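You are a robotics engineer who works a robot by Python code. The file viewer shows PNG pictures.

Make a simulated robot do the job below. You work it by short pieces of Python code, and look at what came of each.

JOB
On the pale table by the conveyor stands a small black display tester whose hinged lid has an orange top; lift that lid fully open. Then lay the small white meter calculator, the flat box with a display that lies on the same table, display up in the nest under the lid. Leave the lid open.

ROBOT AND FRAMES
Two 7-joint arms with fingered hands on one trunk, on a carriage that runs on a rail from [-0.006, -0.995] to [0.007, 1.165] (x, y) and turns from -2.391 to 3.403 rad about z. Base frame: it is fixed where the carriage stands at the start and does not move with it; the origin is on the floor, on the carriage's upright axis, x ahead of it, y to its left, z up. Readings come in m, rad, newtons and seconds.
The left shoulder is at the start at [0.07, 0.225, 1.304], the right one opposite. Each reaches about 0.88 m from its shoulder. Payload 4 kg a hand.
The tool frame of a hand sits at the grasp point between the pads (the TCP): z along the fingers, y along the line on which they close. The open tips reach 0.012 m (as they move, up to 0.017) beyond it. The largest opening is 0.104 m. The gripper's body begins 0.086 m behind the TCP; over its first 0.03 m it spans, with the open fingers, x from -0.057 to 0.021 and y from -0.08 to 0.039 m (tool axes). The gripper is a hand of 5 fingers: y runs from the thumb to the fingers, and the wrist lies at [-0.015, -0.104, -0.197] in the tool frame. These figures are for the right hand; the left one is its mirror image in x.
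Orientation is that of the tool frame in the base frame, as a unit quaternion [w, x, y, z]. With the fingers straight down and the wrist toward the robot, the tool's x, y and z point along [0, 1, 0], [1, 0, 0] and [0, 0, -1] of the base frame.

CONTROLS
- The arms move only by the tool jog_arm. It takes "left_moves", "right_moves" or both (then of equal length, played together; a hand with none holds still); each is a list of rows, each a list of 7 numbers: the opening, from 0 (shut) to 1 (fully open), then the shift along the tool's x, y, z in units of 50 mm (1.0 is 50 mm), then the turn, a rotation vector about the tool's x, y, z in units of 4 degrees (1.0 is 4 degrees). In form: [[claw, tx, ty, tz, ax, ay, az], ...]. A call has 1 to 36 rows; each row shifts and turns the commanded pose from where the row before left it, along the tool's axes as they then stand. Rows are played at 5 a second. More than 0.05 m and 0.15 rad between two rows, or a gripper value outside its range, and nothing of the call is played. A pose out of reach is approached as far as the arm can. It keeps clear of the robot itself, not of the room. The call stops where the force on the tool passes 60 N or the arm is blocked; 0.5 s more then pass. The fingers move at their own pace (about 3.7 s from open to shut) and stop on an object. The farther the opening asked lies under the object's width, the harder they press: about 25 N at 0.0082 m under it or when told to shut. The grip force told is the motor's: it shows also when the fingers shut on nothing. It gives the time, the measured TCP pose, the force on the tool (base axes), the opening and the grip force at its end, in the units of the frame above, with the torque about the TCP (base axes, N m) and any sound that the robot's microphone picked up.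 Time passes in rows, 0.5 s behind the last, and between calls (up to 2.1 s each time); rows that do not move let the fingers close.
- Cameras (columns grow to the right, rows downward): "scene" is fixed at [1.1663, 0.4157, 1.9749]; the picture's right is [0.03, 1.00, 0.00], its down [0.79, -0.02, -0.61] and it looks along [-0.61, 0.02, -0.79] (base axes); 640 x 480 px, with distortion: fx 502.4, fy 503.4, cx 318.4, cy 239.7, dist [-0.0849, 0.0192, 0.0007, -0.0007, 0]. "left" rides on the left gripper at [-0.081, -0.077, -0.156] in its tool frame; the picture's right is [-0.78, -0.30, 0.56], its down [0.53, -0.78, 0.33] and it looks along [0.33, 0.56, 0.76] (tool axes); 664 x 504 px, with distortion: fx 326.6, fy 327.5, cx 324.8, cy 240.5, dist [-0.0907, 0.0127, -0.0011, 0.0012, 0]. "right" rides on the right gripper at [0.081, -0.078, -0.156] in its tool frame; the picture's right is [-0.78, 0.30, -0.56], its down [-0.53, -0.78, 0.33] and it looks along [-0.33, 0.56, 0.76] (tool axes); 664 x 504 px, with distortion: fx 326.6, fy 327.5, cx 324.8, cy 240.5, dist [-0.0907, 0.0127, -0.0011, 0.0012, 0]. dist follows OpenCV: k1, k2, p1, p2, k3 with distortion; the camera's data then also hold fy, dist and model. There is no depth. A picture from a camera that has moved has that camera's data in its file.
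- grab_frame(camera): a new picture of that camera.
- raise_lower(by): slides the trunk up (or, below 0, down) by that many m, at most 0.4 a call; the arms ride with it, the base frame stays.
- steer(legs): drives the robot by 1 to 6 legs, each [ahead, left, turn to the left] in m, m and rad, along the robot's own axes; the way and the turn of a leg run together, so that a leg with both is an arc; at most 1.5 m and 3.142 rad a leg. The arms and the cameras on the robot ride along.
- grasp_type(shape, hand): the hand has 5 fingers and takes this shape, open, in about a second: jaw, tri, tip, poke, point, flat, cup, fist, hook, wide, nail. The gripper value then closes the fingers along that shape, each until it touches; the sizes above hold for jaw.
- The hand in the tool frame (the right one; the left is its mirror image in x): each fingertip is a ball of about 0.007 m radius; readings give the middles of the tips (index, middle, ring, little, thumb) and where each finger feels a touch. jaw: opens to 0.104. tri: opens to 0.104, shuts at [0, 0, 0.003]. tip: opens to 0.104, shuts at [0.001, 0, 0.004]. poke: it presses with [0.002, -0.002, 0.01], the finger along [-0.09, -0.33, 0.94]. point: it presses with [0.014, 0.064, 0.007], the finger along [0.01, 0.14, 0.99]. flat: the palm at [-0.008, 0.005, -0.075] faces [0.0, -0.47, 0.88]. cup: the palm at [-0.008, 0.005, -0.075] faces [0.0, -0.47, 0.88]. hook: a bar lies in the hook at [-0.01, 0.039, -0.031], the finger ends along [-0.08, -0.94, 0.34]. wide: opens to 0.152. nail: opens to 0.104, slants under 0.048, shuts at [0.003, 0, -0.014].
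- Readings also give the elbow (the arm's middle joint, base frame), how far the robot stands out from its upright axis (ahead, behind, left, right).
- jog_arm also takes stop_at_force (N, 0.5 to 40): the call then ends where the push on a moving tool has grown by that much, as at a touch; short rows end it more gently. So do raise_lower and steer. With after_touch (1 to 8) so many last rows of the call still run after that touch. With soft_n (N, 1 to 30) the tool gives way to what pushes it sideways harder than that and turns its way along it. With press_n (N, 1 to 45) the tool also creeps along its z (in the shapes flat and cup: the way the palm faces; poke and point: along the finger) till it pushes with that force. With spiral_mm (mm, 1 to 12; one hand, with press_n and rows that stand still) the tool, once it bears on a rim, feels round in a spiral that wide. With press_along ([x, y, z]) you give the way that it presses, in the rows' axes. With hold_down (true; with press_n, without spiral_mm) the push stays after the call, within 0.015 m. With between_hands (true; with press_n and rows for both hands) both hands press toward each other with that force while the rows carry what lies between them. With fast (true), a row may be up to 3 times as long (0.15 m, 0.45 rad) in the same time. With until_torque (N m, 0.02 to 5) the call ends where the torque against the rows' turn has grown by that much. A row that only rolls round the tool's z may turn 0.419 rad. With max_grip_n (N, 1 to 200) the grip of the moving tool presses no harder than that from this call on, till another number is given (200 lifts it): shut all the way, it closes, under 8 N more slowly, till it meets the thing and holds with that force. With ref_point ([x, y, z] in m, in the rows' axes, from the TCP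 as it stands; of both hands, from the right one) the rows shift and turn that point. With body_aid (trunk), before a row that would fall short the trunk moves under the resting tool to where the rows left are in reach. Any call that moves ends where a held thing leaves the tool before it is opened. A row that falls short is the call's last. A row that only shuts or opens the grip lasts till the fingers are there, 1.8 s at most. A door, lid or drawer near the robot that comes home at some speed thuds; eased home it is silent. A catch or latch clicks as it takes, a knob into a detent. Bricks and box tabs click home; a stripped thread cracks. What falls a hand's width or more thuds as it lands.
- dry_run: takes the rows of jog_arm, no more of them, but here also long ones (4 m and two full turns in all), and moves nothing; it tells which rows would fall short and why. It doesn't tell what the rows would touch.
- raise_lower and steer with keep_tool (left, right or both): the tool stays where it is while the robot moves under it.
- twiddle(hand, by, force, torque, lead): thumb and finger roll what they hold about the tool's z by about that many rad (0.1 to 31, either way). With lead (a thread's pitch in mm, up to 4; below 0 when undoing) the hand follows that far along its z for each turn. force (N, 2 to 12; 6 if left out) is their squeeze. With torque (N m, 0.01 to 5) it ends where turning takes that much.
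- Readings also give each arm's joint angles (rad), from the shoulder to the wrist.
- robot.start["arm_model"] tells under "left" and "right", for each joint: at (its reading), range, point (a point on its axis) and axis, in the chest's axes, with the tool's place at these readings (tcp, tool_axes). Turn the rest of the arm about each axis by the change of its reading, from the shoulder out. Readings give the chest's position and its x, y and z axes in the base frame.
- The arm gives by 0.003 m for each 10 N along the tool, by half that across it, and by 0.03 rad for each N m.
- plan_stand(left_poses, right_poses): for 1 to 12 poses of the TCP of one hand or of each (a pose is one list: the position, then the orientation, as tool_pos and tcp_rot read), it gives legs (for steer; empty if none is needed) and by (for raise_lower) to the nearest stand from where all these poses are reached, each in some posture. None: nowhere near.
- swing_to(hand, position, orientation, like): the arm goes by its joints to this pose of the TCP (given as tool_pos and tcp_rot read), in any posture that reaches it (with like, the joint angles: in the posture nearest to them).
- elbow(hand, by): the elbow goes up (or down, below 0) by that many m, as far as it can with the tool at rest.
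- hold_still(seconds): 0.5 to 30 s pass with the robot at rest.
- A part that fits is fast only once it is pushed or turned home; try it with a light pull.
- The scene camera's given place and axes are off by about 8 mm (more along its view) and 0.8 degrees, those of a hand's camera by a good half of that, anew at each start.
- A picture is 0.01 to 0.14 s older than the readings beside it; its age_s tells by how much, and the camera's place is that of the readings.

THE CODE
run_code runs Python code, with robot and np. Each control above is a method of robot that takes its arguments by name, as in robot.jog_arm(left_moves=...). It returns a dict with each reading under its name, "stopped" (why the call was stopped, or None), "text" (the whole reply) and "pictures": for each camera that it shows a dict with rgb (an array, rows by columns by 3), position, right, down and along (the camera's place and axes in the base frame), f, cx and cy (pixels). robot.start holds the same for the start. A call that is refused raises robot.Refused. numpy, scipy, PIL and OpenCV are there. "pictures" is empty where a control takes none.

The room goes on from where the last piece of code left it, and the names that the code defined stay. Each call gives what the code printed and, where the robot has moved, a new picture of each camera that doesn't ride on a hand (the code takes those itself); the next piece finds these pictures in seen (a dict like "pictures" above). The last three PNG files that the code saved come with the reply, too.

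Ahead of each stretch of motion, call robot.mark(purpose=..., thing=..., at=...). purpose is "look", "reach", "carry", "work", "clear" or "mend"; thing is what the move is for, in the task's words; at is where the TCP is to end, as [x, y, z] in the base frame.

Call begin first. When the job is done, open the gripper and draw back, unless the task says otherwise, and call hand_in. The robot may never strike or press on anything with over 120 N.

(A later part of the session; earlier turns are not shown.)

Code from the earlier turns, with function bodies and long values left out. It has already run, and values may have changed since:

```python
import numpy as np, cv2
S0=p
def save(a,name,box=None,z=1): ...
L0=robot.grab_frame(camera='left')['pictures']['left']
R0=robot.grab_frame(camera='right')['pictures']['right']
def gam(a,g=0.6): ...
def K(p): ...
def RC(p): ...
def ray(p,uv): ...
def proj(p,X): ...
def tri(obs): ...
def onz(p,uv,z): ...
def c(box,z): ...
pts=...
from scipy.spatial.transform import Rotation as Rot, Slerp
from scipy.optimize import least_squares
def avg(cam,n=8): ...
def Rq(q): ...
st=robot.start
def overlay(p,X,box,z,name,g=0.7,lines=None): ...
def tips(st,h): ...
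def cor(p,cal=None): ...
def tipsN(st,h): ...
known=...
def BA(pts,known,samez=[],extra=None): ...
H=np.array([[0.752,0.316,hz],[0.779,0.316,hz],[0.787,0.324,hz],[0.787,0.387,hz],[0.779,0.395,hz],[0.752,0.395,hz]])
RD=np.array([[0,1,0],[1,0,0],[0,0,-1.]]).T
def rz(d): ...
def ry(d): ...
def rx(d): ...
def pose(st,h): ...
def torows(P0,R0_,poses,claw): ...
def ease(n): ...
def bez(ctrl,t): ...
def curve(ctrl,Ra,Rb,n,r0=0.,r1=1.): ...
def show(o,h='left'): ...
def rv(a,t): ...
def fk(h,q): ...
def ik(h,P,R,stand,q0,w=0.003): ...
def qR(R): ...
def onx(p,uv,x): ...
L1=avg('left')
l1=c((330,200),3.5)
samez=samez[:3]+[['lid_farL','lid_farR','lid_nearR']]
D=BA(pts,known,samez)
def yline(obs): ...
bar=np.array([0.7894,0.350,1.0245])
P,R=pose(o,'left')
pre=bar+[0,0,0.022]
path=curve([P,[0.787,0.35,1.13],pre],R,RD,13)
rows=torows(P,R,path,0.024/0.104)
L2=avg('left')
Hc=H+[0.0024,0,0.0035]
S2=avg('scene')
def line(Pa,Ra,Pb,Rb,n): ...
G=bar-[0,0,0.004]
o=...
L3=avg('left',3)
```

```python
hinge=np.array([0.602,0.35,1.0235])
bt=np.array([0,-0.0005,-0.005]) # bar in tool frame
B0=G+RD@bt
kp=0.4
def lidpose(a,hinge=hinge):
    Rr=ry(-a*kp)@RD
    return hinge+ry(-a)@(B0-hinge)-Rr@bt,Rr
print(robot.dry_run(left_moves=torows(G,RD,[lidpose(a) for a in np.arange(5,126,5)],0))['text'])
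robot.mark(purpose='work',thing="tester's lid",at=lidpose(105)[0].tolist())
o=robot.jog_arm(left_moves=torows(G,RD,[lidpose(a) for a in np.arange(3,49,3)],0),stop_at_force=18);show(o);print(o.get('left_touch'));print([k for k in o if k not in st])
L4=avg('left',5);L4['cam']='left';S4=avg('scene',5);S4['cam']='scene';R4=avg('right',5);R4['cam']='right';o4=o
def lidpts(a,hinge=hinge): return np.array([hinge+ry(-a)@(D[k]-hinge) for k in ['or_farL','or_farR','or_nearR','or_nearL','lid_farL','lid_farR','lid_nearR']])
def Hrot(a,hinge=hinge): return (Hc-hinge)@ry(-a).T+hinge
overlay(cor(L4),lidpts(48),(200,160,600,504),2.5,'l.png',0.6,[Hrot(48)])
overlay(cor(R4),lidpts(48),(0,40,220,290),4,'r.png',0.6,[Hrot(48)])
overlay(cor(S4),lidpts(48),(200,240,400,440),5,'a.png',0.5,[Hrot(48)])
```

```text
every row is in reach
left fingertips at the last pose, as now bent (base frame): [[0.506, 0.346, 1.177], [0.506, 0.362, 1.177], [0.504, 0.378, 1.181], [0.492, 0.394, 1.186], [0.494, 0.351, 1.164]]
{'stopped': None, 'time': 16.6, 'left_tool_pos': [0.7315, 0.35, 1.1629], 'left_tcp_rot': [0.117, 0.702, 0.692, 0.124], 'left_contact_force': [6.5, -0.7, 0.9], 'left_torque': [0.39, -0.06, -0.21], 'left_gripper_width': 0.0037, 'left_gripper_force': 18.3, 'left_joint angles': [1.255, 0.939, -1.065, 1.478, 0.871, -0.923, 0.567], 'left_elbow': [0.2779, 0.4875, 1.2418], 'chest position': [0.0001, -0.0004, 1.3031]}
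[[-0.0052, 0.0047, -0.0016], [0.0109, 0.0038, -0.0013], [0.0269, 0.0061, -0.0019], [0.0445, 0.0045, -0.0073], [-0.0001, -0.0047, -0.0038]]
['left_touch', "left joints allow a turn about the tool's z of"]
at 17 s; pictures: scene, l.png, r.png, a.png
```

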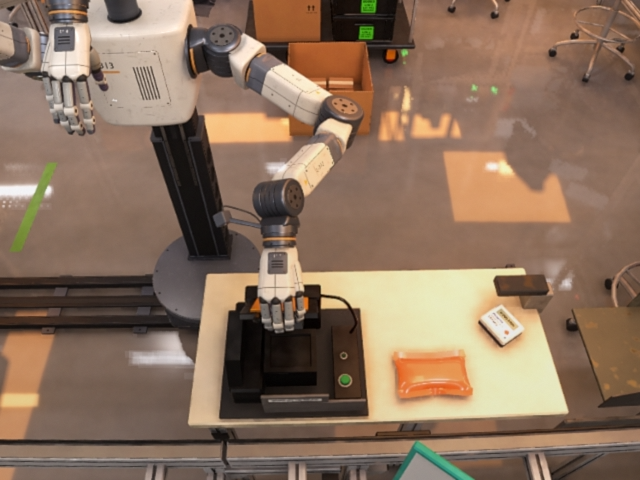

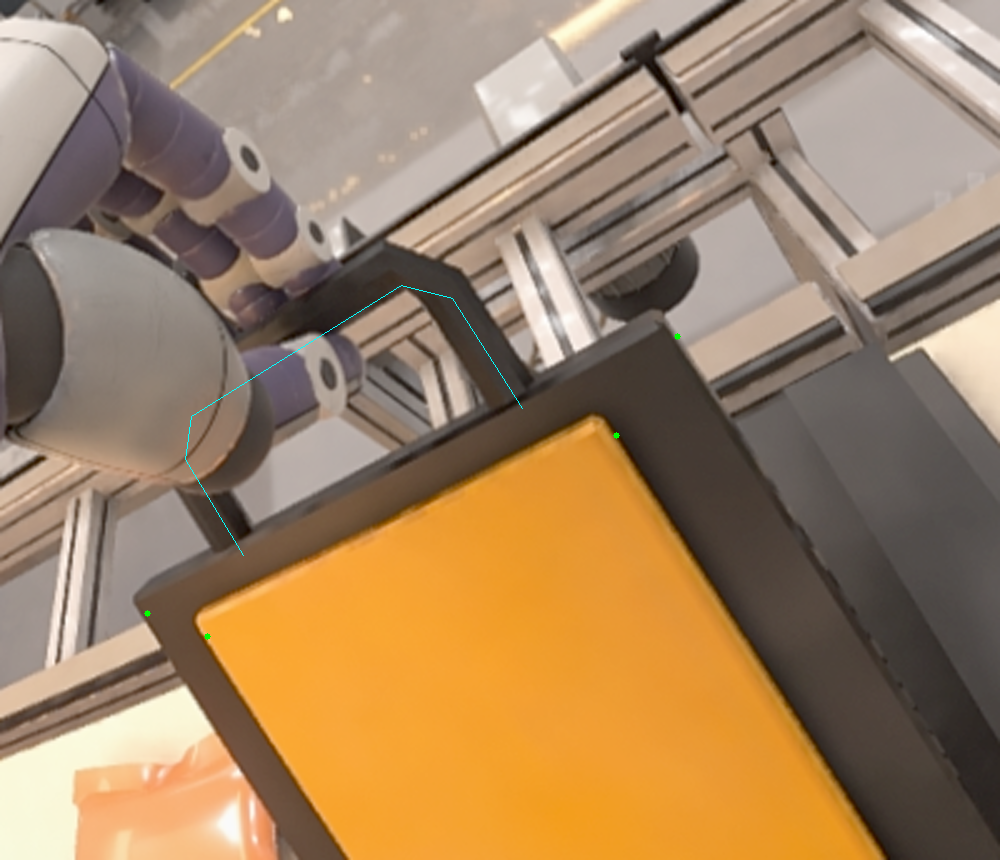

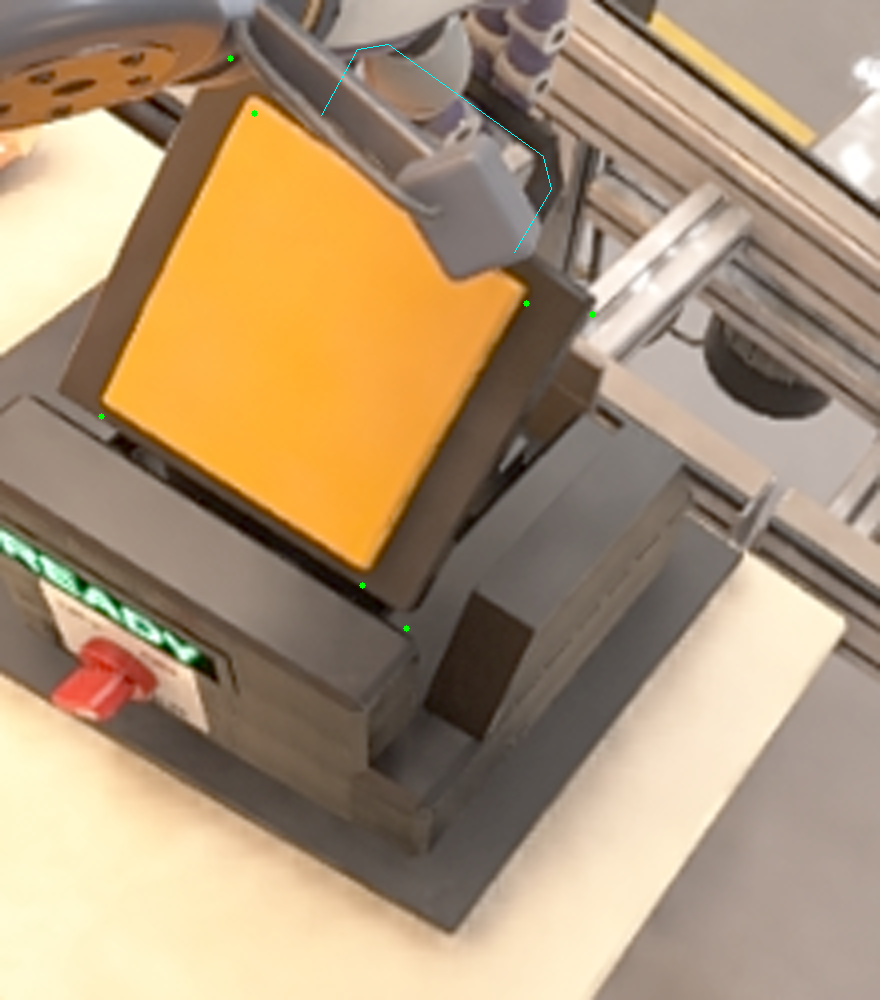

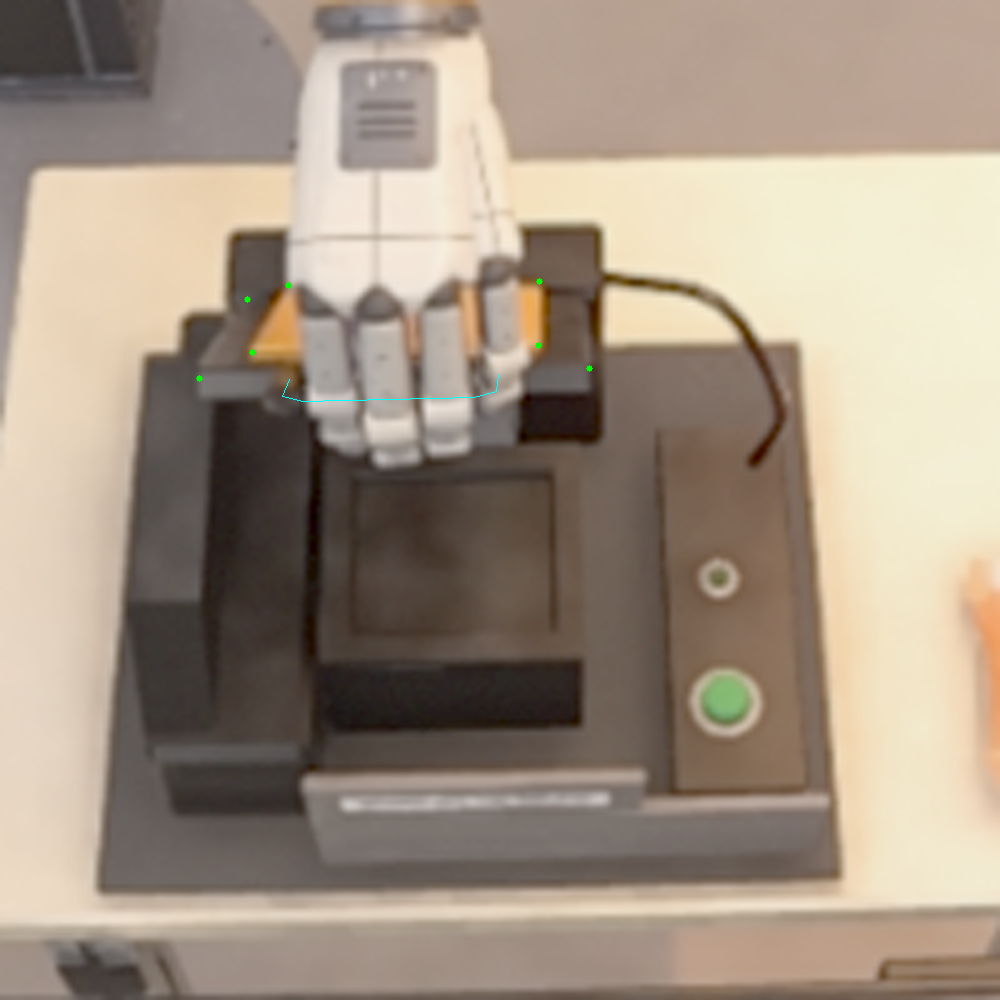

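```python
l4=c((200,160),2.5);r4=c((0,40),4);s4=c((200,240),5)
ob4=[('or_farL',L4,l4(194,613)),('or_farR',L4,l4(600,416)),('lid_farL',L4,l4(132,598)),('lid_farR',L4,l4(657,318)),
('or_farL',R4,r4(250,93)),('or_farR',R4,r4(527,287)),('or_nearR',R4,r4(366,571)),('or_nearL',R4,r4(101,402)),
('or_farL',S4,s4(543,350)),('or_farR',S4,s4(249,358)),('lid_farR',S4,s4(197,374))]
def fitlid(obs_list,a0):
    def f(x):
        hg=np.array([x[0],0.35,x[1]]);out=[]
        for i,obs in enumerate(obs_list):
            for k,p,uv in obs: out+=list(proj(cor(p),hg+ry(-x[2+i])@(D[k]-hg))[0]-uv)
        return out
    r_=least_squares(f,[0.602,1.0235,*a0],x_scale=[.001,.001]+[1]*len(a0));print(r_.x,np.round(r_.fun,1));return r_.x
x=fitlid([ob4],[48])
hinge2=np.array([x[0],0.35,x[1]]);a4=x[2]
Bn=hinge2+ry(-a4)@(bar-hinge2);P,R=pose(o4,'left');print('bar in tool',R.T@(Bn-P),'cmd',lidpose(48)[0],P, np.degrees(Rot.from_matrix(lidpose(48)[1].T@R).as_rotvec()))
```

```text
[ 0.5967  1.0286 47.6728] [-1.   2.5  0.  -1.2  0.6 -0.5  1.9 -2.   2.2  1.4  1.3  0.8 -0.1  0.8  0.5  0.4 -1.  -1.   0.3 -1.2  0.   0.8]
bar in tool [ 0.     -0.0001 -0.0058] cmd [0.7277 0.35   1.1592] [0.7315 0.35   1.1629] [-0.4171  0.424   0.8932]
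at 17 s; pictures: none, as the robot has not moved
```

```python
Pc=0.5*(lidpose(48)[0]+P);Rc=lidpose(48)[1]
bt=np.array([0,-0.0002,-0.0055])
def lidpose2(a):
    Rr=ry(-a*kp)@RD
    return hinge2+ry(-a)@(bar-hinge2)-Rr@bt,Rr
o=robot.jog_arm(left_moves=torows(Pc,Rc,[lidpose2(a) for a in np.arange(51,88,3)],0),stop_at_force=12);show(o);print(o.get('left_touch'));print([k for k in o if k not in st])
print(lidpose2(87)[0])
L5=avg('left',5);L5['cam']='left';S5=avg('scene',5);S5['cam']='scene';R5=avg('right',5);R5['cam']='right';o5=o
overlay(cor(L5),lidpts(87,hinge2),(200,160,600,504),2.5,'l.png',0.6,[Hrot(87,hinge2)])
overlay(cor(R5),lidpts(87,hinge2),(0,40,220,290),4,'r.png',0.6,[Hrot(87,hinge2)])
overlay(cor(S5),lidpts(87,hinge2),(200,220,400,420),5,'a.png',0.5,[Hrot(87,hinge2)])
```

```text
{'stopped': None, 'time': 22.2, 'left_tool_pos': [0.6162, 0.3507, 1.2119], 'left_tcp_rot': [0.207, 0.677, 0.673, 0.214], 'left_contact_force': [1.6, -0.3, -6.4], 'left_torque': [0.28, -0.09, -0.06], 'left_gripper_width': 0.0025, 'left_gripper_force': 18.0, 'left_joint angles': [1.047, 1.328, -0.937, 2.063, 0.565, -0.84, 1.0], 'left_elbow': [0.1609, 0.5495, 1.2623], 'chest position': [0.0005, 0.0, 1.303]}
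[[-0.0072, 0.003, -0.0031], [0.0114, 0.0017, -0.0015], [0.0272, 0.004, -0.0025], [0.0445, 0.0029, -0.0077], [-0.0002, -0.007, -0.0029]]
['left_touch', "left joints allow a turn about the tool's z of"]
[0.6142 0.35   1.2165]
at 22 s; pictures: scene, l.png, r.png, a.png
```

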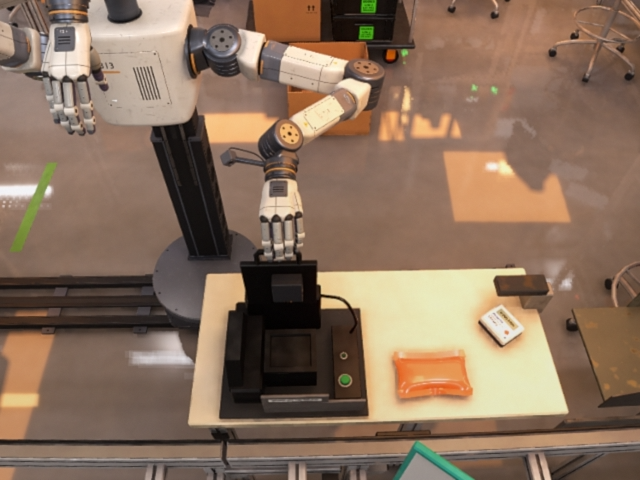

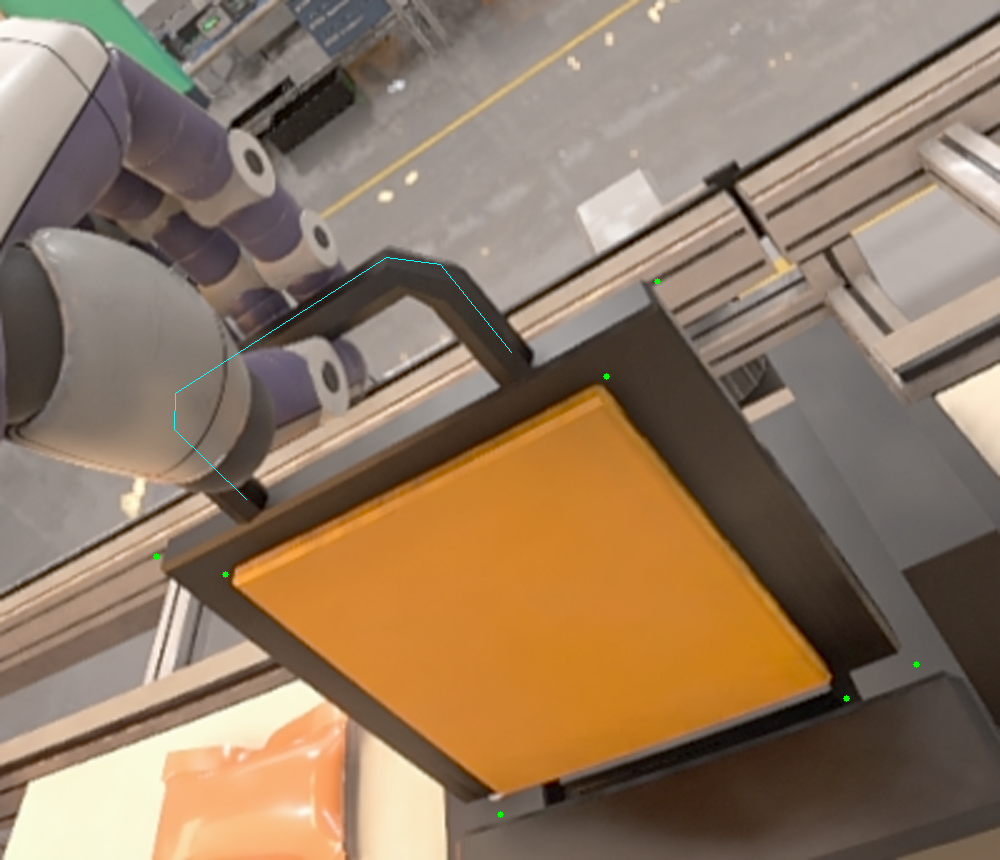

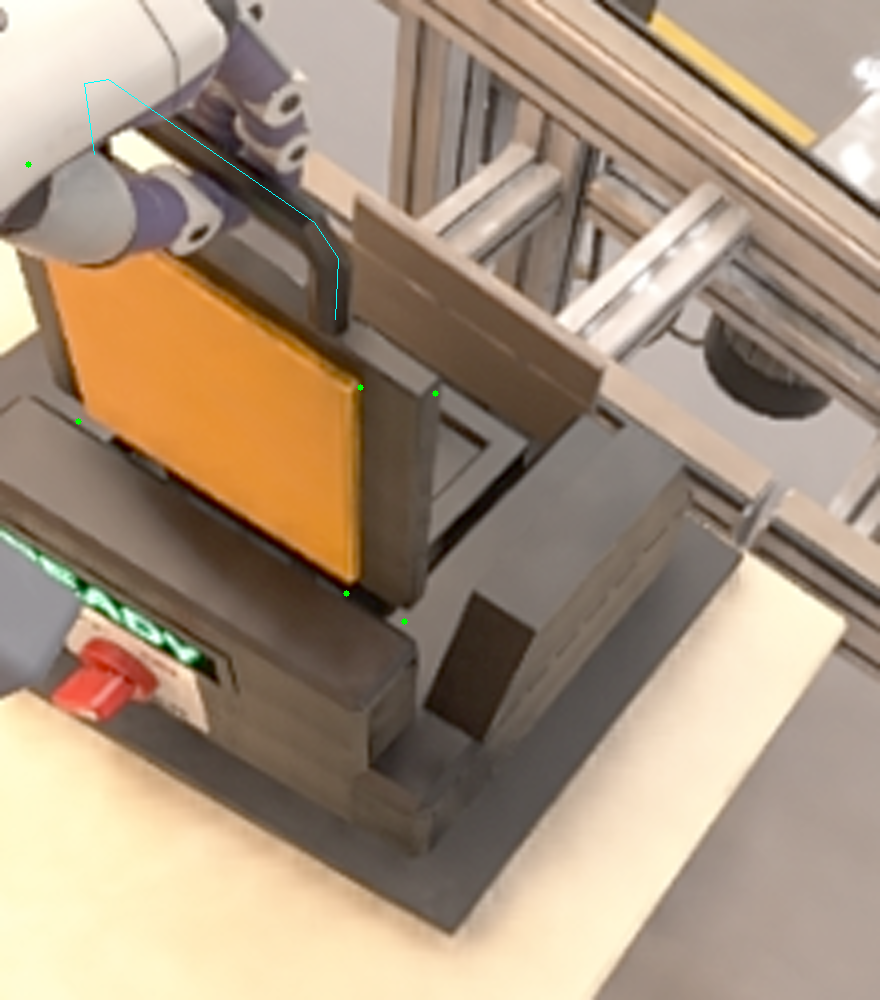

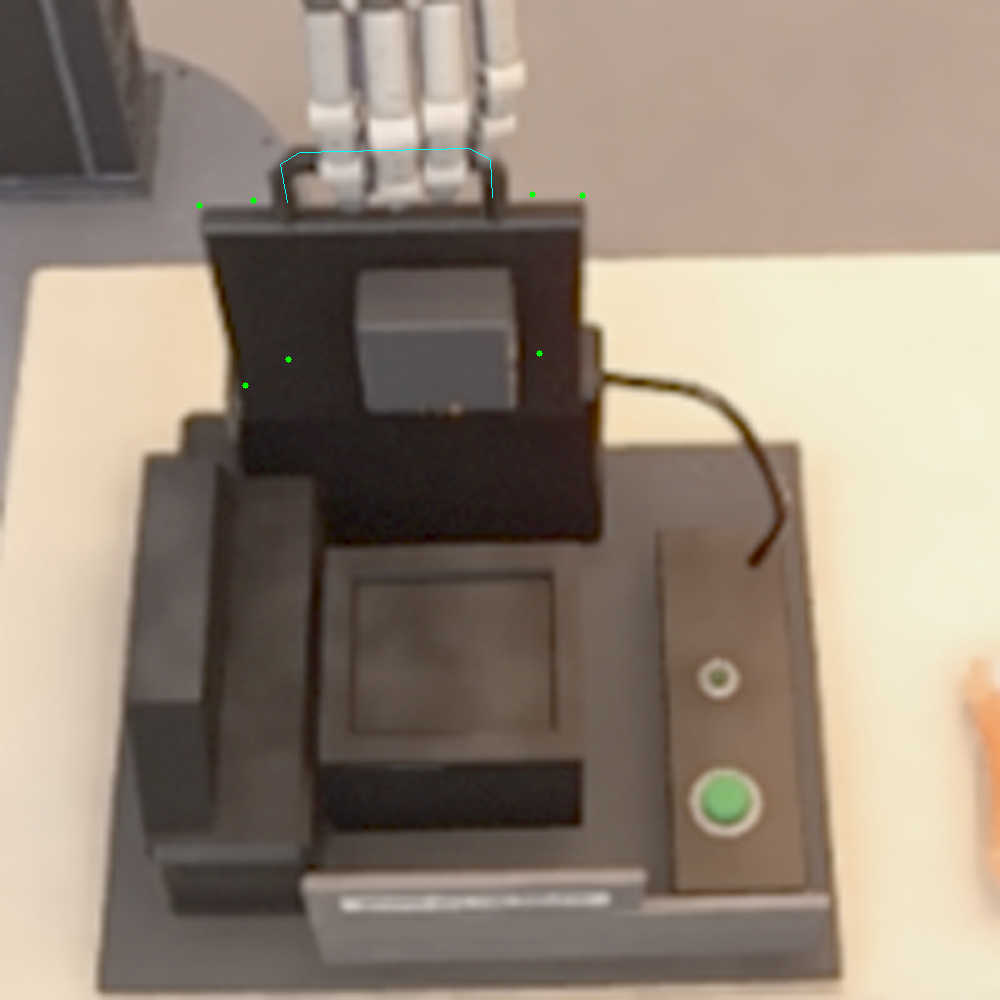

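```python
s5=c((200,220),5)
ob5=[('or_farL',L5,l4(234,581)),('or_farR',L5,l4(598,397)),('or_nearR',L5,l4(826,682)),('or_nearL',L5,l4(497,795)),('lid_farL',L5,l4(161,570)),('lid_farR',L5,l4(654,304)),('lid_nearR',L5,l4(896,655)),
('or_farR',R5,r4(345,394)),('or_nearR',R5,r4(351,583)),('or_nearL',R5,r4(83,409)),('lid_farR',R5,r4(421,401)),('lid_nearR',R5,r4(414,607)),
('lid_farR',S5,s5(201,211)),('lid_farL',S5,s5(584,203))]
x=fitlid([ob5],[87]);x=fitlid([ob4,ob5],[48,87])
hinge3=np.array([x[0],0.35,x[1]]);a5=x[3]
Bn=hinge3+ry(-a5)@(bar-hinge3);P,R=pose(o5,'left');print(Bn,'bar in tool',R.T@(Bn-P))
```

```text
[ 0.6011  1.0313 90.8274] [-2.2  1.8  5.9 -2.9  5.1 -0.6  1.7  0.7 -1.6 -0.5  4.1 -4.3  3.6 -4.   2.4  0.5  1.5  0.4  2.2  1.1  1.7  0.2  0.2  0.9 -0.2 -2.1 -0.5 -2.4]
[ 0.6012  1.0311 49.4314 90.6849] [-1.3  2.3 -0.2 -1.5 -0.2 -0.7  1.4 -2.6  2.2  1.2  1.3  0.6  1.2  0.2  2.3  0.  -1.  -1.1  0.3 -1.3  0.   0.6 -1.8  1.8  6.1 -2.8  5.4 -0.2  2.
  1.  -1.2 -0.6  4.2 -4.2  3.9 -3.7  2.5  0.5  1.4  0.6  2.2  1.2  1.8  0.3  0.2  1.  -0.2 -1.9 -0.5 -2.2]
[0.6056 0.35   1.2194] bar in tool [-0.0006 -0.0045 -0.0122]
at 22 s; pictures: none, as the robot has not moved
```

```python
from collections import defaultdict
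for ob in (ob4,ob5):
    g=defaultdict(list)
    for k,p,uv in ob: g[k].append((cor(p),uv))
    for k,v in g.items():
        print(k,D[k],tri(v) if len(v)>1 else '')
        for p,uv in v:
            o_,d=ray(p,uv);print('     ',p['cam'],o_+d*(D[k][1]-o_[1])/d[1])
print(yline([(L5,l4(330,305)),(R5,r4(240,187)),(S5,s5(310,160))]))
print(yline([(L4,l4(340,292)),(R4,r4(530,130))]))
overlay(cor(L5),np.array([D[k] for k in D if k[:3] in('blk','sid','wal','bas','tab')]),(200,160,664,504),2.5,'l.png',0.6)
```

```text
or_farL [0.7427 0.4105 1.0326] (array([0.6936, 0.4129, 1.1377]), [array([-1.9,  2.1]), array([1.5, 0.6]), array([0.3, 0.1])])
      left [0.6938 0.4105 1.1385]
      right [0.6881 0.4105 1.1446]
      scene [0.5055 0.4105 0.8044]
or_farR [0.743  0.301  1.0327] (array([0.6931, 0.3018, 1.1379]), [array([-0.7, -0.6]), array([1.1, 0.7]), array([ 0.8, -0.4])])
      left [0.6908 0.301  1.1407]
      right [0.6882 0.301  1.1448]
      scene [0.6964 0.301  1.1425]
lid_farL [0.7523 0.4295 1.0255] 
      left [0.7033 0.4295 1.142 ]
lid_farR [0.7523 0.2817 1.0253] (array([0.7027, 0.2822, 1.1426]), [array([ 0.9, -0.8]), array([ 0.3, -0.1])])
      left [0.694  0.2817 1.1542]
      scene [0.7029 0.2817 1.1427]
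or_nearR [0.613  0.3018 1.0332] 
      right [0.6046 0.3018 1.046 ]
or_nearL [0.6136 0.4108 1.0326] 
      right [0.6045 0.4108 1.0456]
or_farL [0.7427 0.4105 1.0326] 
      left [0.6002 0.4105 1.1713]
or_farR [0.743  0.301  1.0327] (array([0.5961, 0.3035, 1.1742]), [array([ 1.3, -0. ]), array([-0.4, -0.5])])
      left [0.5837 0.301  1.1854]
      right [0.5935 0.301  1.1787]
or_nearR [0.613  0.3018 1.0332] (array([0.5994, 0.3046, 1.0427]), [array([1.3, 0.8]), array([-0.1, -0.6])])
      left [0.5866 0.3018 1.0672]
      right [0.5959 0.3018 1.0495]
or_nearL [0.6136 0.4108 1.0326] (array([0.5964, 0.4092, 1.0511]), [array([-1.1,  0.5]), array([0.7, 0.3])])
      left [0.5992 0.4108 1.0464]
      right [0.5967 0.4108 1.0499]
lid_farL [0.7523 0.4295 1.0255] (array([0.6077, 0.4311, 1.1794]), [array([ 1.1, -0.6]), array([ 0.3, -0.3])])
      left [0.6053 0.4295 1.1812]
      scene [0.6477 0.4295 1.2356]
lid_farR [0.7523 0.2817 1.0253] (array([0.6069, 0.2837, 1.1793]), [array([ 2.5, -0.2]), array([ 1.1, -0.2]), array([ 1. , -0.4])])
      left [0.5739 0.2817 1.2053]
      right [0.6015 0.2817 1.1868]
      scene [0.6073 0.2817 1.1787]
lid_nearR [0.6036 0.2824 1.0257] (array([0.613 , 0.2869, 1.0204]), [array([-0.6, -0.4]), array([-0. ,  0.3])])
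      left [0.5716 0.2824 1.0941]
      right [0.6061 0.2824 1.0381]
(array([0.6109, 1.2168]), array([ 0.0015, -0.0016,  0.0008]))
(array([0.7265, 1.1712]), array([0., 0.]))
at 22 s; pictures: l.png
```

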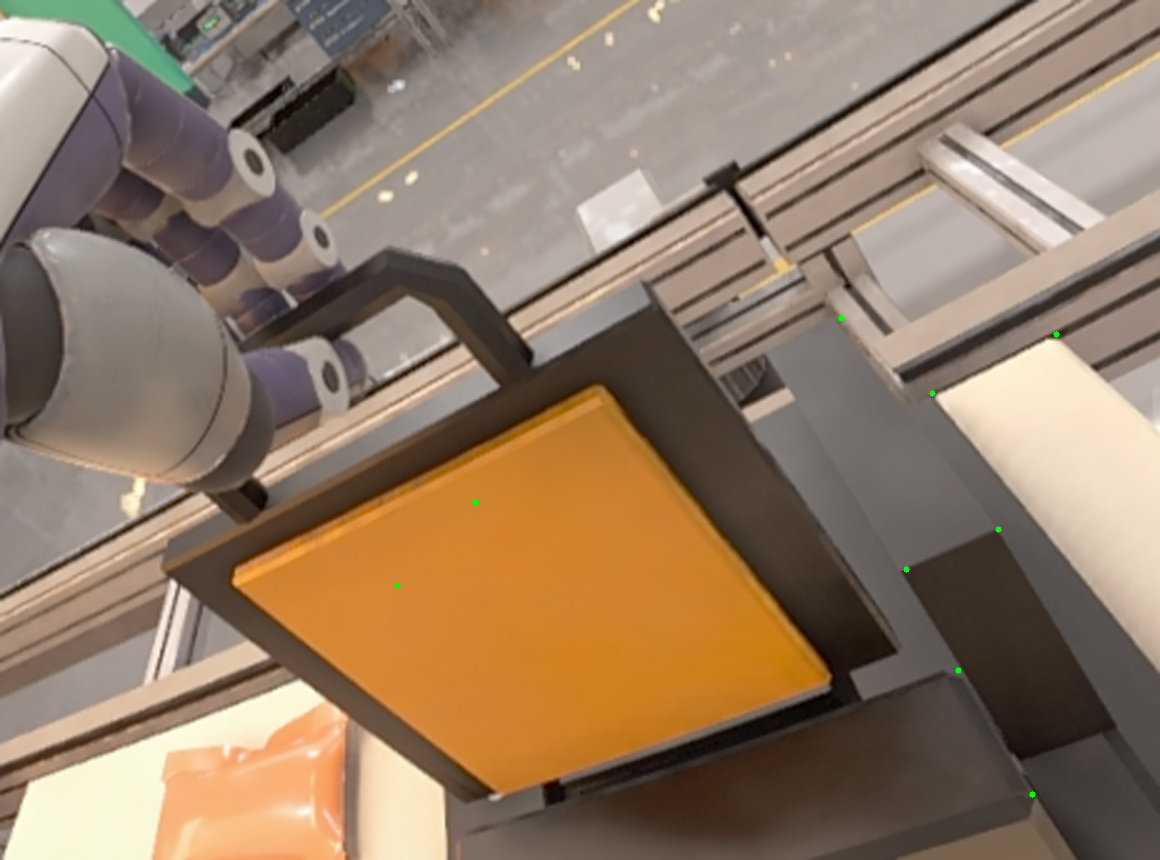

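```python
hinge3=np.array([0.602,0.35,1.030]);B5=np.array([0.6112,0.35,1.2170]);R5c=lidpose2(87)[1]
def lidpose3(da):
    Rr=ry(-da*kp)@R5c
    return hinge3+ry(-da)@(B5-hinge3)-Rr@bt,Rr
Pc=np.array([0.6138,0.35,1.2158]);print(lidpose3(0)[0])
das=np.arange(1,37)*0.85
path=[(lidpose3(a)[0]+(Pc-lidpose3(0)[0])*max(0,1-(i+1)/4),lidpose3(a)[1]) for i,a in enumerate(das)]
rows=torows(Pc,R5c,path,0)
print(robot.dry_run(left_moves=rows)['text'])
o=robot.jog_arm(left_moves=rows,stop_at_force=7);show(o);print(o.get('left_touch'));print([(k,o[k]) for k in o if k not in st])
L6=avg('left',5);L6['cam']='left';S6=avg('scene',5);S6['cam']='scene';R6=avg('right',5);R6['cam']='right';o6=o
P,R=pose(o,'left');B=P+R@bt;a6=np.degrees(np.arctan2(B[2]-1.030,B[0]-0.602)-np.arctan2(bar[2]-1.030,bar[0]-0.602));print(a6,np.linalg.norm((B-hinge3)[[0,2]]))
overlay(cor(L6),lidpts(a6,hinge3),(200,160,600,504),2.5,'l.png',0.6,[Hrot(a6,hinge3)])
overlay(cor(R6),lidpts(a6,hinge3),(0,40,220,290),4,'r.png',0.6,[Hrot(a6,hinge3)])
overlay(cor(S6),lidpts(a6,hinge3),(200,210,400,420),5,'a.png',0.5,[Hrot(a6,hinge3)])
```

```text
[0.6145 0.35   1.2126]
every row is in reach
left fingertips at the last pose, as now bent (base frame): [[0.523, 0.343, 1.193], [0.524, 0.361, 1.194], [0.524, 0.377, 1.198], [0.512, 0.393, 1.205], [0.513, 0.351, 1.182]]
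{'stopped': "stopped in row 8 (left hand): the force on the tool changed by as much as was asked; the commanded pose now lies on the row's line, as far along as the tool got", 'time': 24.4, 'left_tool_pos': [0.5989, 0.3503, 1.2117], 'left_tcp_rot': [0.219, 0.674, 0.667, 0.23], 'left_contact_force': [2.9, -1.0, -3.4], 'left_torque': [0.43, -0.04, -0.07], 'left_gripper_width': 0.0026, 'left_gripper_force': 18.1, 'left_joint angles': [0.99, 1.391, -0.925, 2.133, 0.471, -0.799, 1.098], 'left_elbow': [0.138, 0.5554, 1.2735], 'chest position': [0.001, 0.0003, 1.3028]}
[[-0.0075, 0.0051, -0.0034], [0.0101, 0.003, -0.0017], [0.0266, 0.0037, -0.0032], [0.0434, 0.0045, -0.0091], [0.0002, -0.0068, -0.0041]]
[('left_touch', [[-0.0075, 0.0051, -0.0034], [0.0101, 0.003, -0.0017], [0.0266, 0.0037, -0.0032], [0.0434, 0.0045, -0.0091], [0.0002, -0.0068, -0.0041]]), ("left joints allow a turn about the tool's z of", [0.349, -2.094]), ('stopped in row 8 (left hand)', "the force on the tool changed by as much as was asked; the commanded pose now lies on the row's line, as far along as the tool got")]
93.70490335630795 0.18608622846387002
at 24 s; pictures: scene, l.png, r.png, a.png
```

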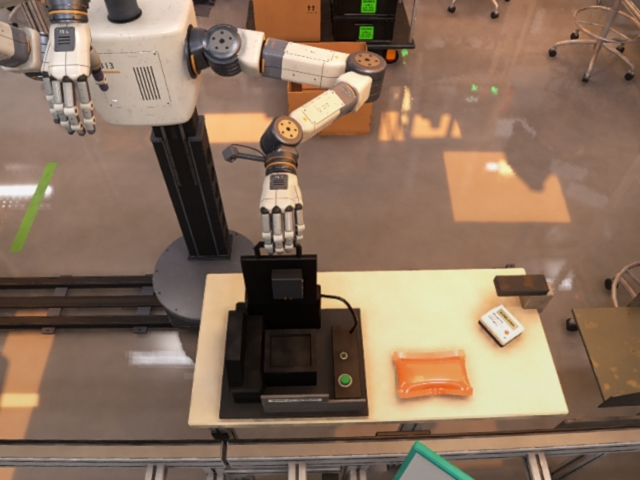

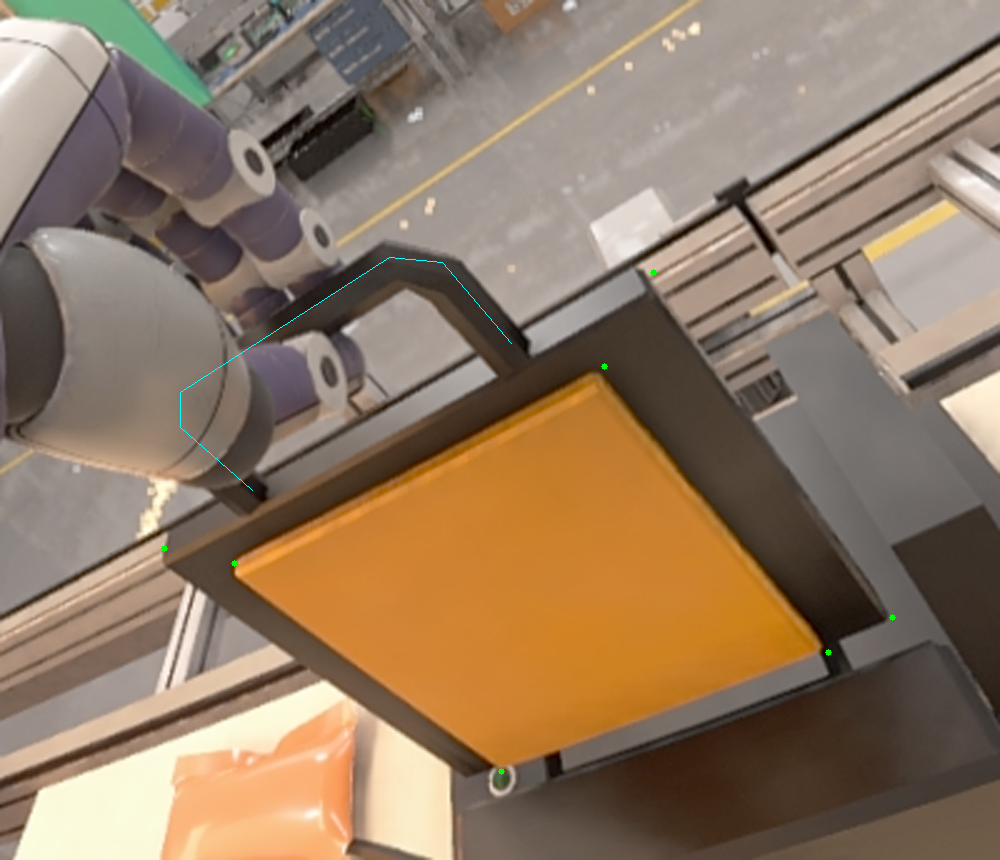

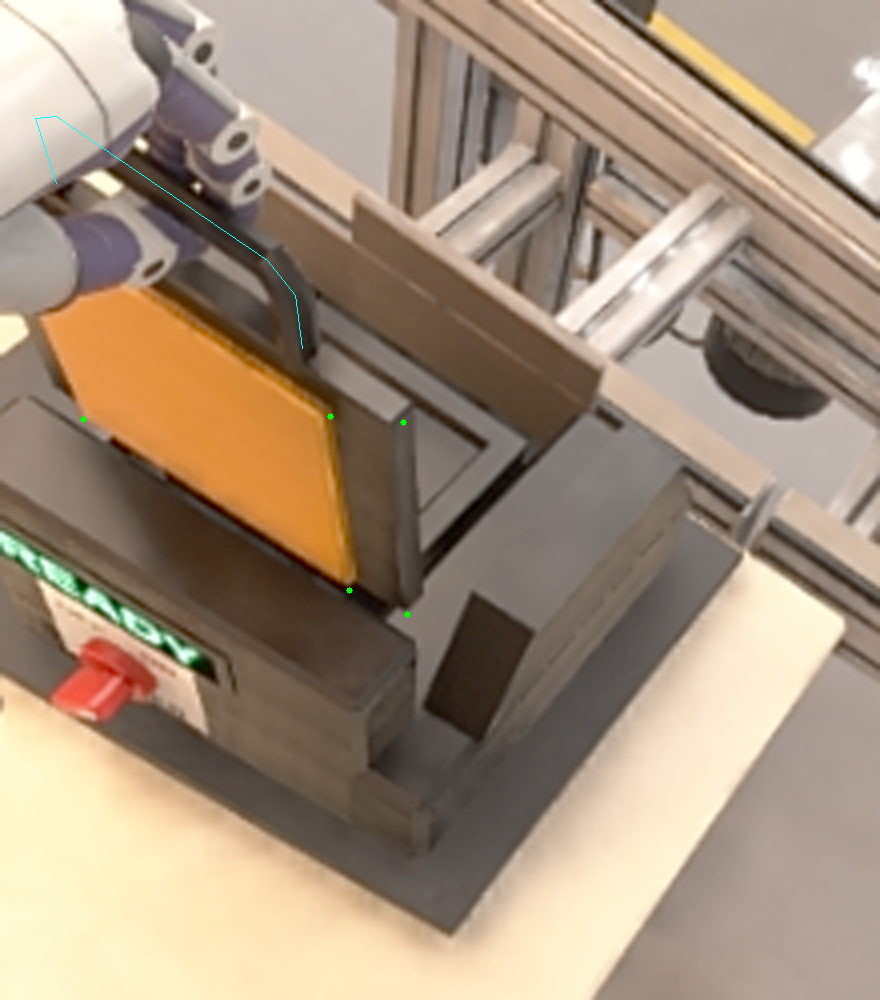

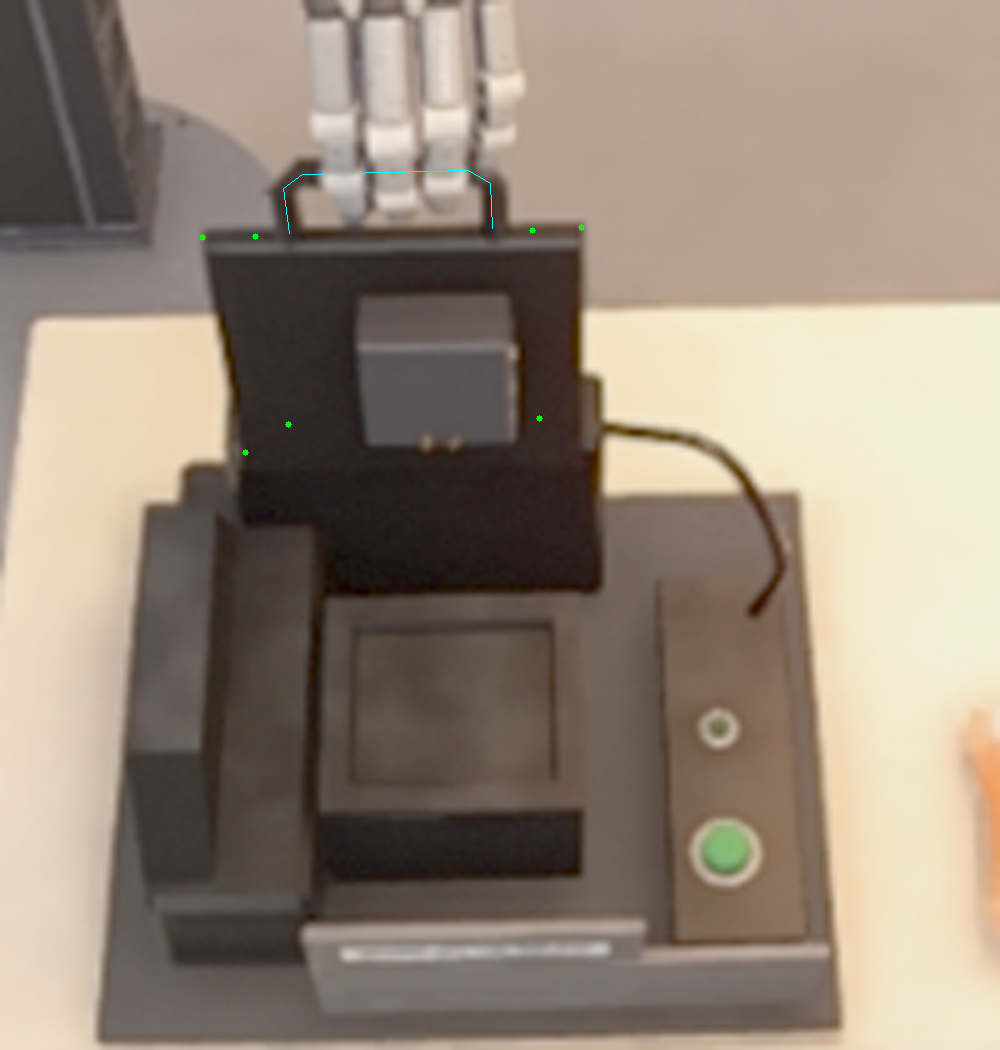

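```python
da0=5.2
das=da0+np.arange(1,37)*0.7
rows=torows(*lidpose3(da0),[lidpose3(a) for a in das],0)
o=robot.jog_arm(left_moves=rows,stop_at_force=8);show(o);print(o.get('left_touch'));print([(k,o[k]) for k in o if k not in st])
L7=avg('left',5);L7['cam']='left';S7=avg('scene',10);S7['cam']='scene';R7=avg('right',10);R7['cam']='right';o7=o
P,R=pose(o,'left');B=P+R@bt;a7=np.degrees(np.arctan2(B[2]-1.030,B[0]-0.602)-np.arctan2(bar[2]-1.030,bar[0]-0.602));print(a7,np.linalg.norm((B-hinge3)[[0,2]]))
overlay(cor(R7),lidpts(a7,hinge3),(0,40,220,290),4,'r.png',0.6,[Hrot(a7,hinge3)])
overlay(cor(S7),lidpts(a7,hinge3),(200,210,400,420),5,'a.png',0.5,[Hrot(a7,hinge3)])
```

```text
{'stopped': "stopped in row 4 (left hand): the force on the tool changed by as much as was asked; the commanded pose now lies on the row's line, as far along as the tool got", 'time': 25.6, 'left_tool_pos': [0.5987, 0.3503, 1.212], 'left_tcp_rot': [0.222, 0.675, 0.663, 0.236], 'left_contact_force': [5.7, -1.0, -4.6], 'left_torque': [0.46, -0.06, -0.1], 'left_gripper_width': 0.0019, 'left_gripper_force': 18.7, 'left_joint angles': [0.979, 1.398, -0.923, 2.14, 0.445, -0.789, 1.114], 'left_elbow': [0.1383, 0.558, 1.2715], 'chest position': [0.0023, -0.0003, 1.3021]}
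[[-0.0066, 0.005, -0.0025], [0.0112, 0.0035, -0.0015], [0.0275, 0.0038, -0.0024], [0.0437, 0.0043, -0.0078], [-0.0013, -0.0063, -0.004]]
[('left_touch', [[-0.0066, 0.005, -0.0025], [0.0112, 0.0035, -0.0015], [0.0275, 0.0038, -0.0024], [0.0437, 0.0043, -0.0078], [-0.0013, -0.0063, -0.004]]), ("left joints allow a turn about the tool's z of", [0.349, -2.094]), ('stopped in row 4 (left hand)', "the force on the tool changed by as much as was asked; the commanded pose now lies on the row's line, as far along as the tool got")]
93.78118292285808 0.18634807856012334
at 26 s; pictures: scene, r.png, a.png
```

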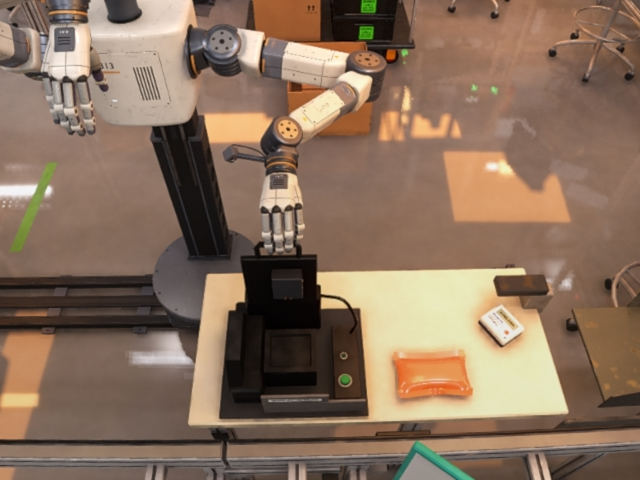

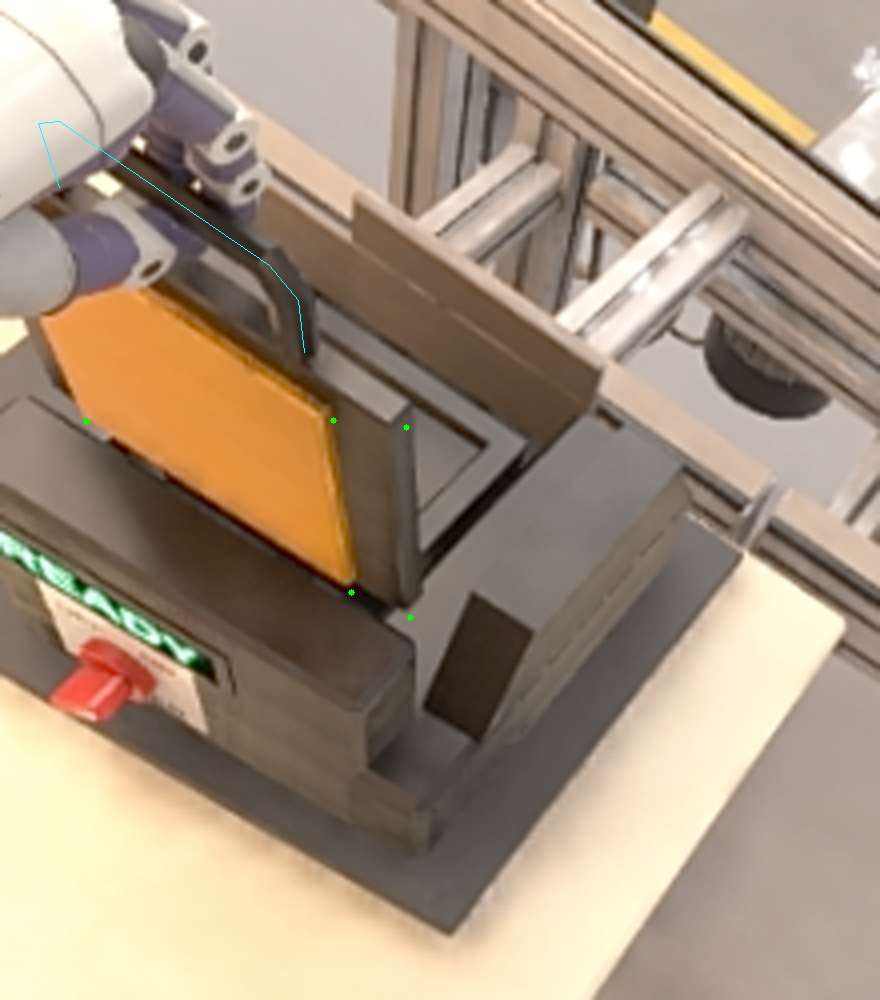

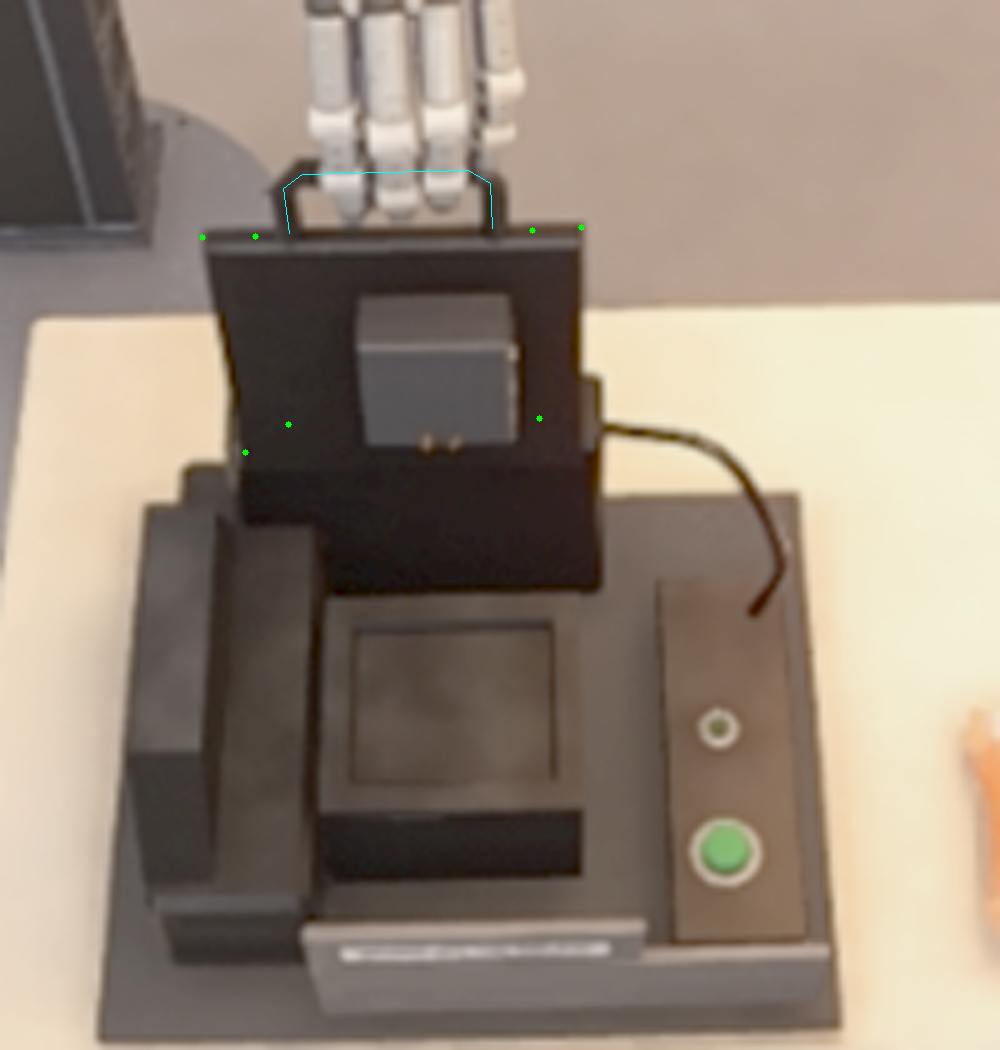

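```python
def stretch(a,lo,hi): return np.clip((a.astype(float)-lo)/(hi-lo)*255,0,255).astype(np.uint8)
def avgf(cam,n=20):
    fr=[robot.grab_frame(camera=cam)['pictures'][cam] for _ in range(n)]
    p=dict(fr[-1]);p['f32']=np.mean([f['rgb'].astype(np.float32) for f in fr],0);p['rgb']=p['f32'].round().astype(np.uint8);p['cam']=cam;return p
S7=avgf('scene');R7=avgf('right')
for k in ('position','right','down','along'): print(R7[k],R0[k])
save(stretch(S7['f32'],10,70),'a.png',(250,320,330,395),12)
save(stretch(R7['f32'],20,130),'r.png',(70,105,150,190),11)
save(stretch(S7['f32'],5,70),'l.png',(235,240,330,335),10)
```

```text
[0.3742 0.1302 1.592 ] [0.3711 0.1282 1.5919]
[ 0.2973 -0.776   0.5563] [ 0.2949 -0.7767  0.5566]
[-0.777  -0.5353 -0.3313] [-0.7772 -0.5338 -0.3331]
[ 0.5549 -0.3338 -0.7621] [ 0.5559 -0.3343 -0.7612]
at 26 s; pictures: a.png, r.png, l.png
```

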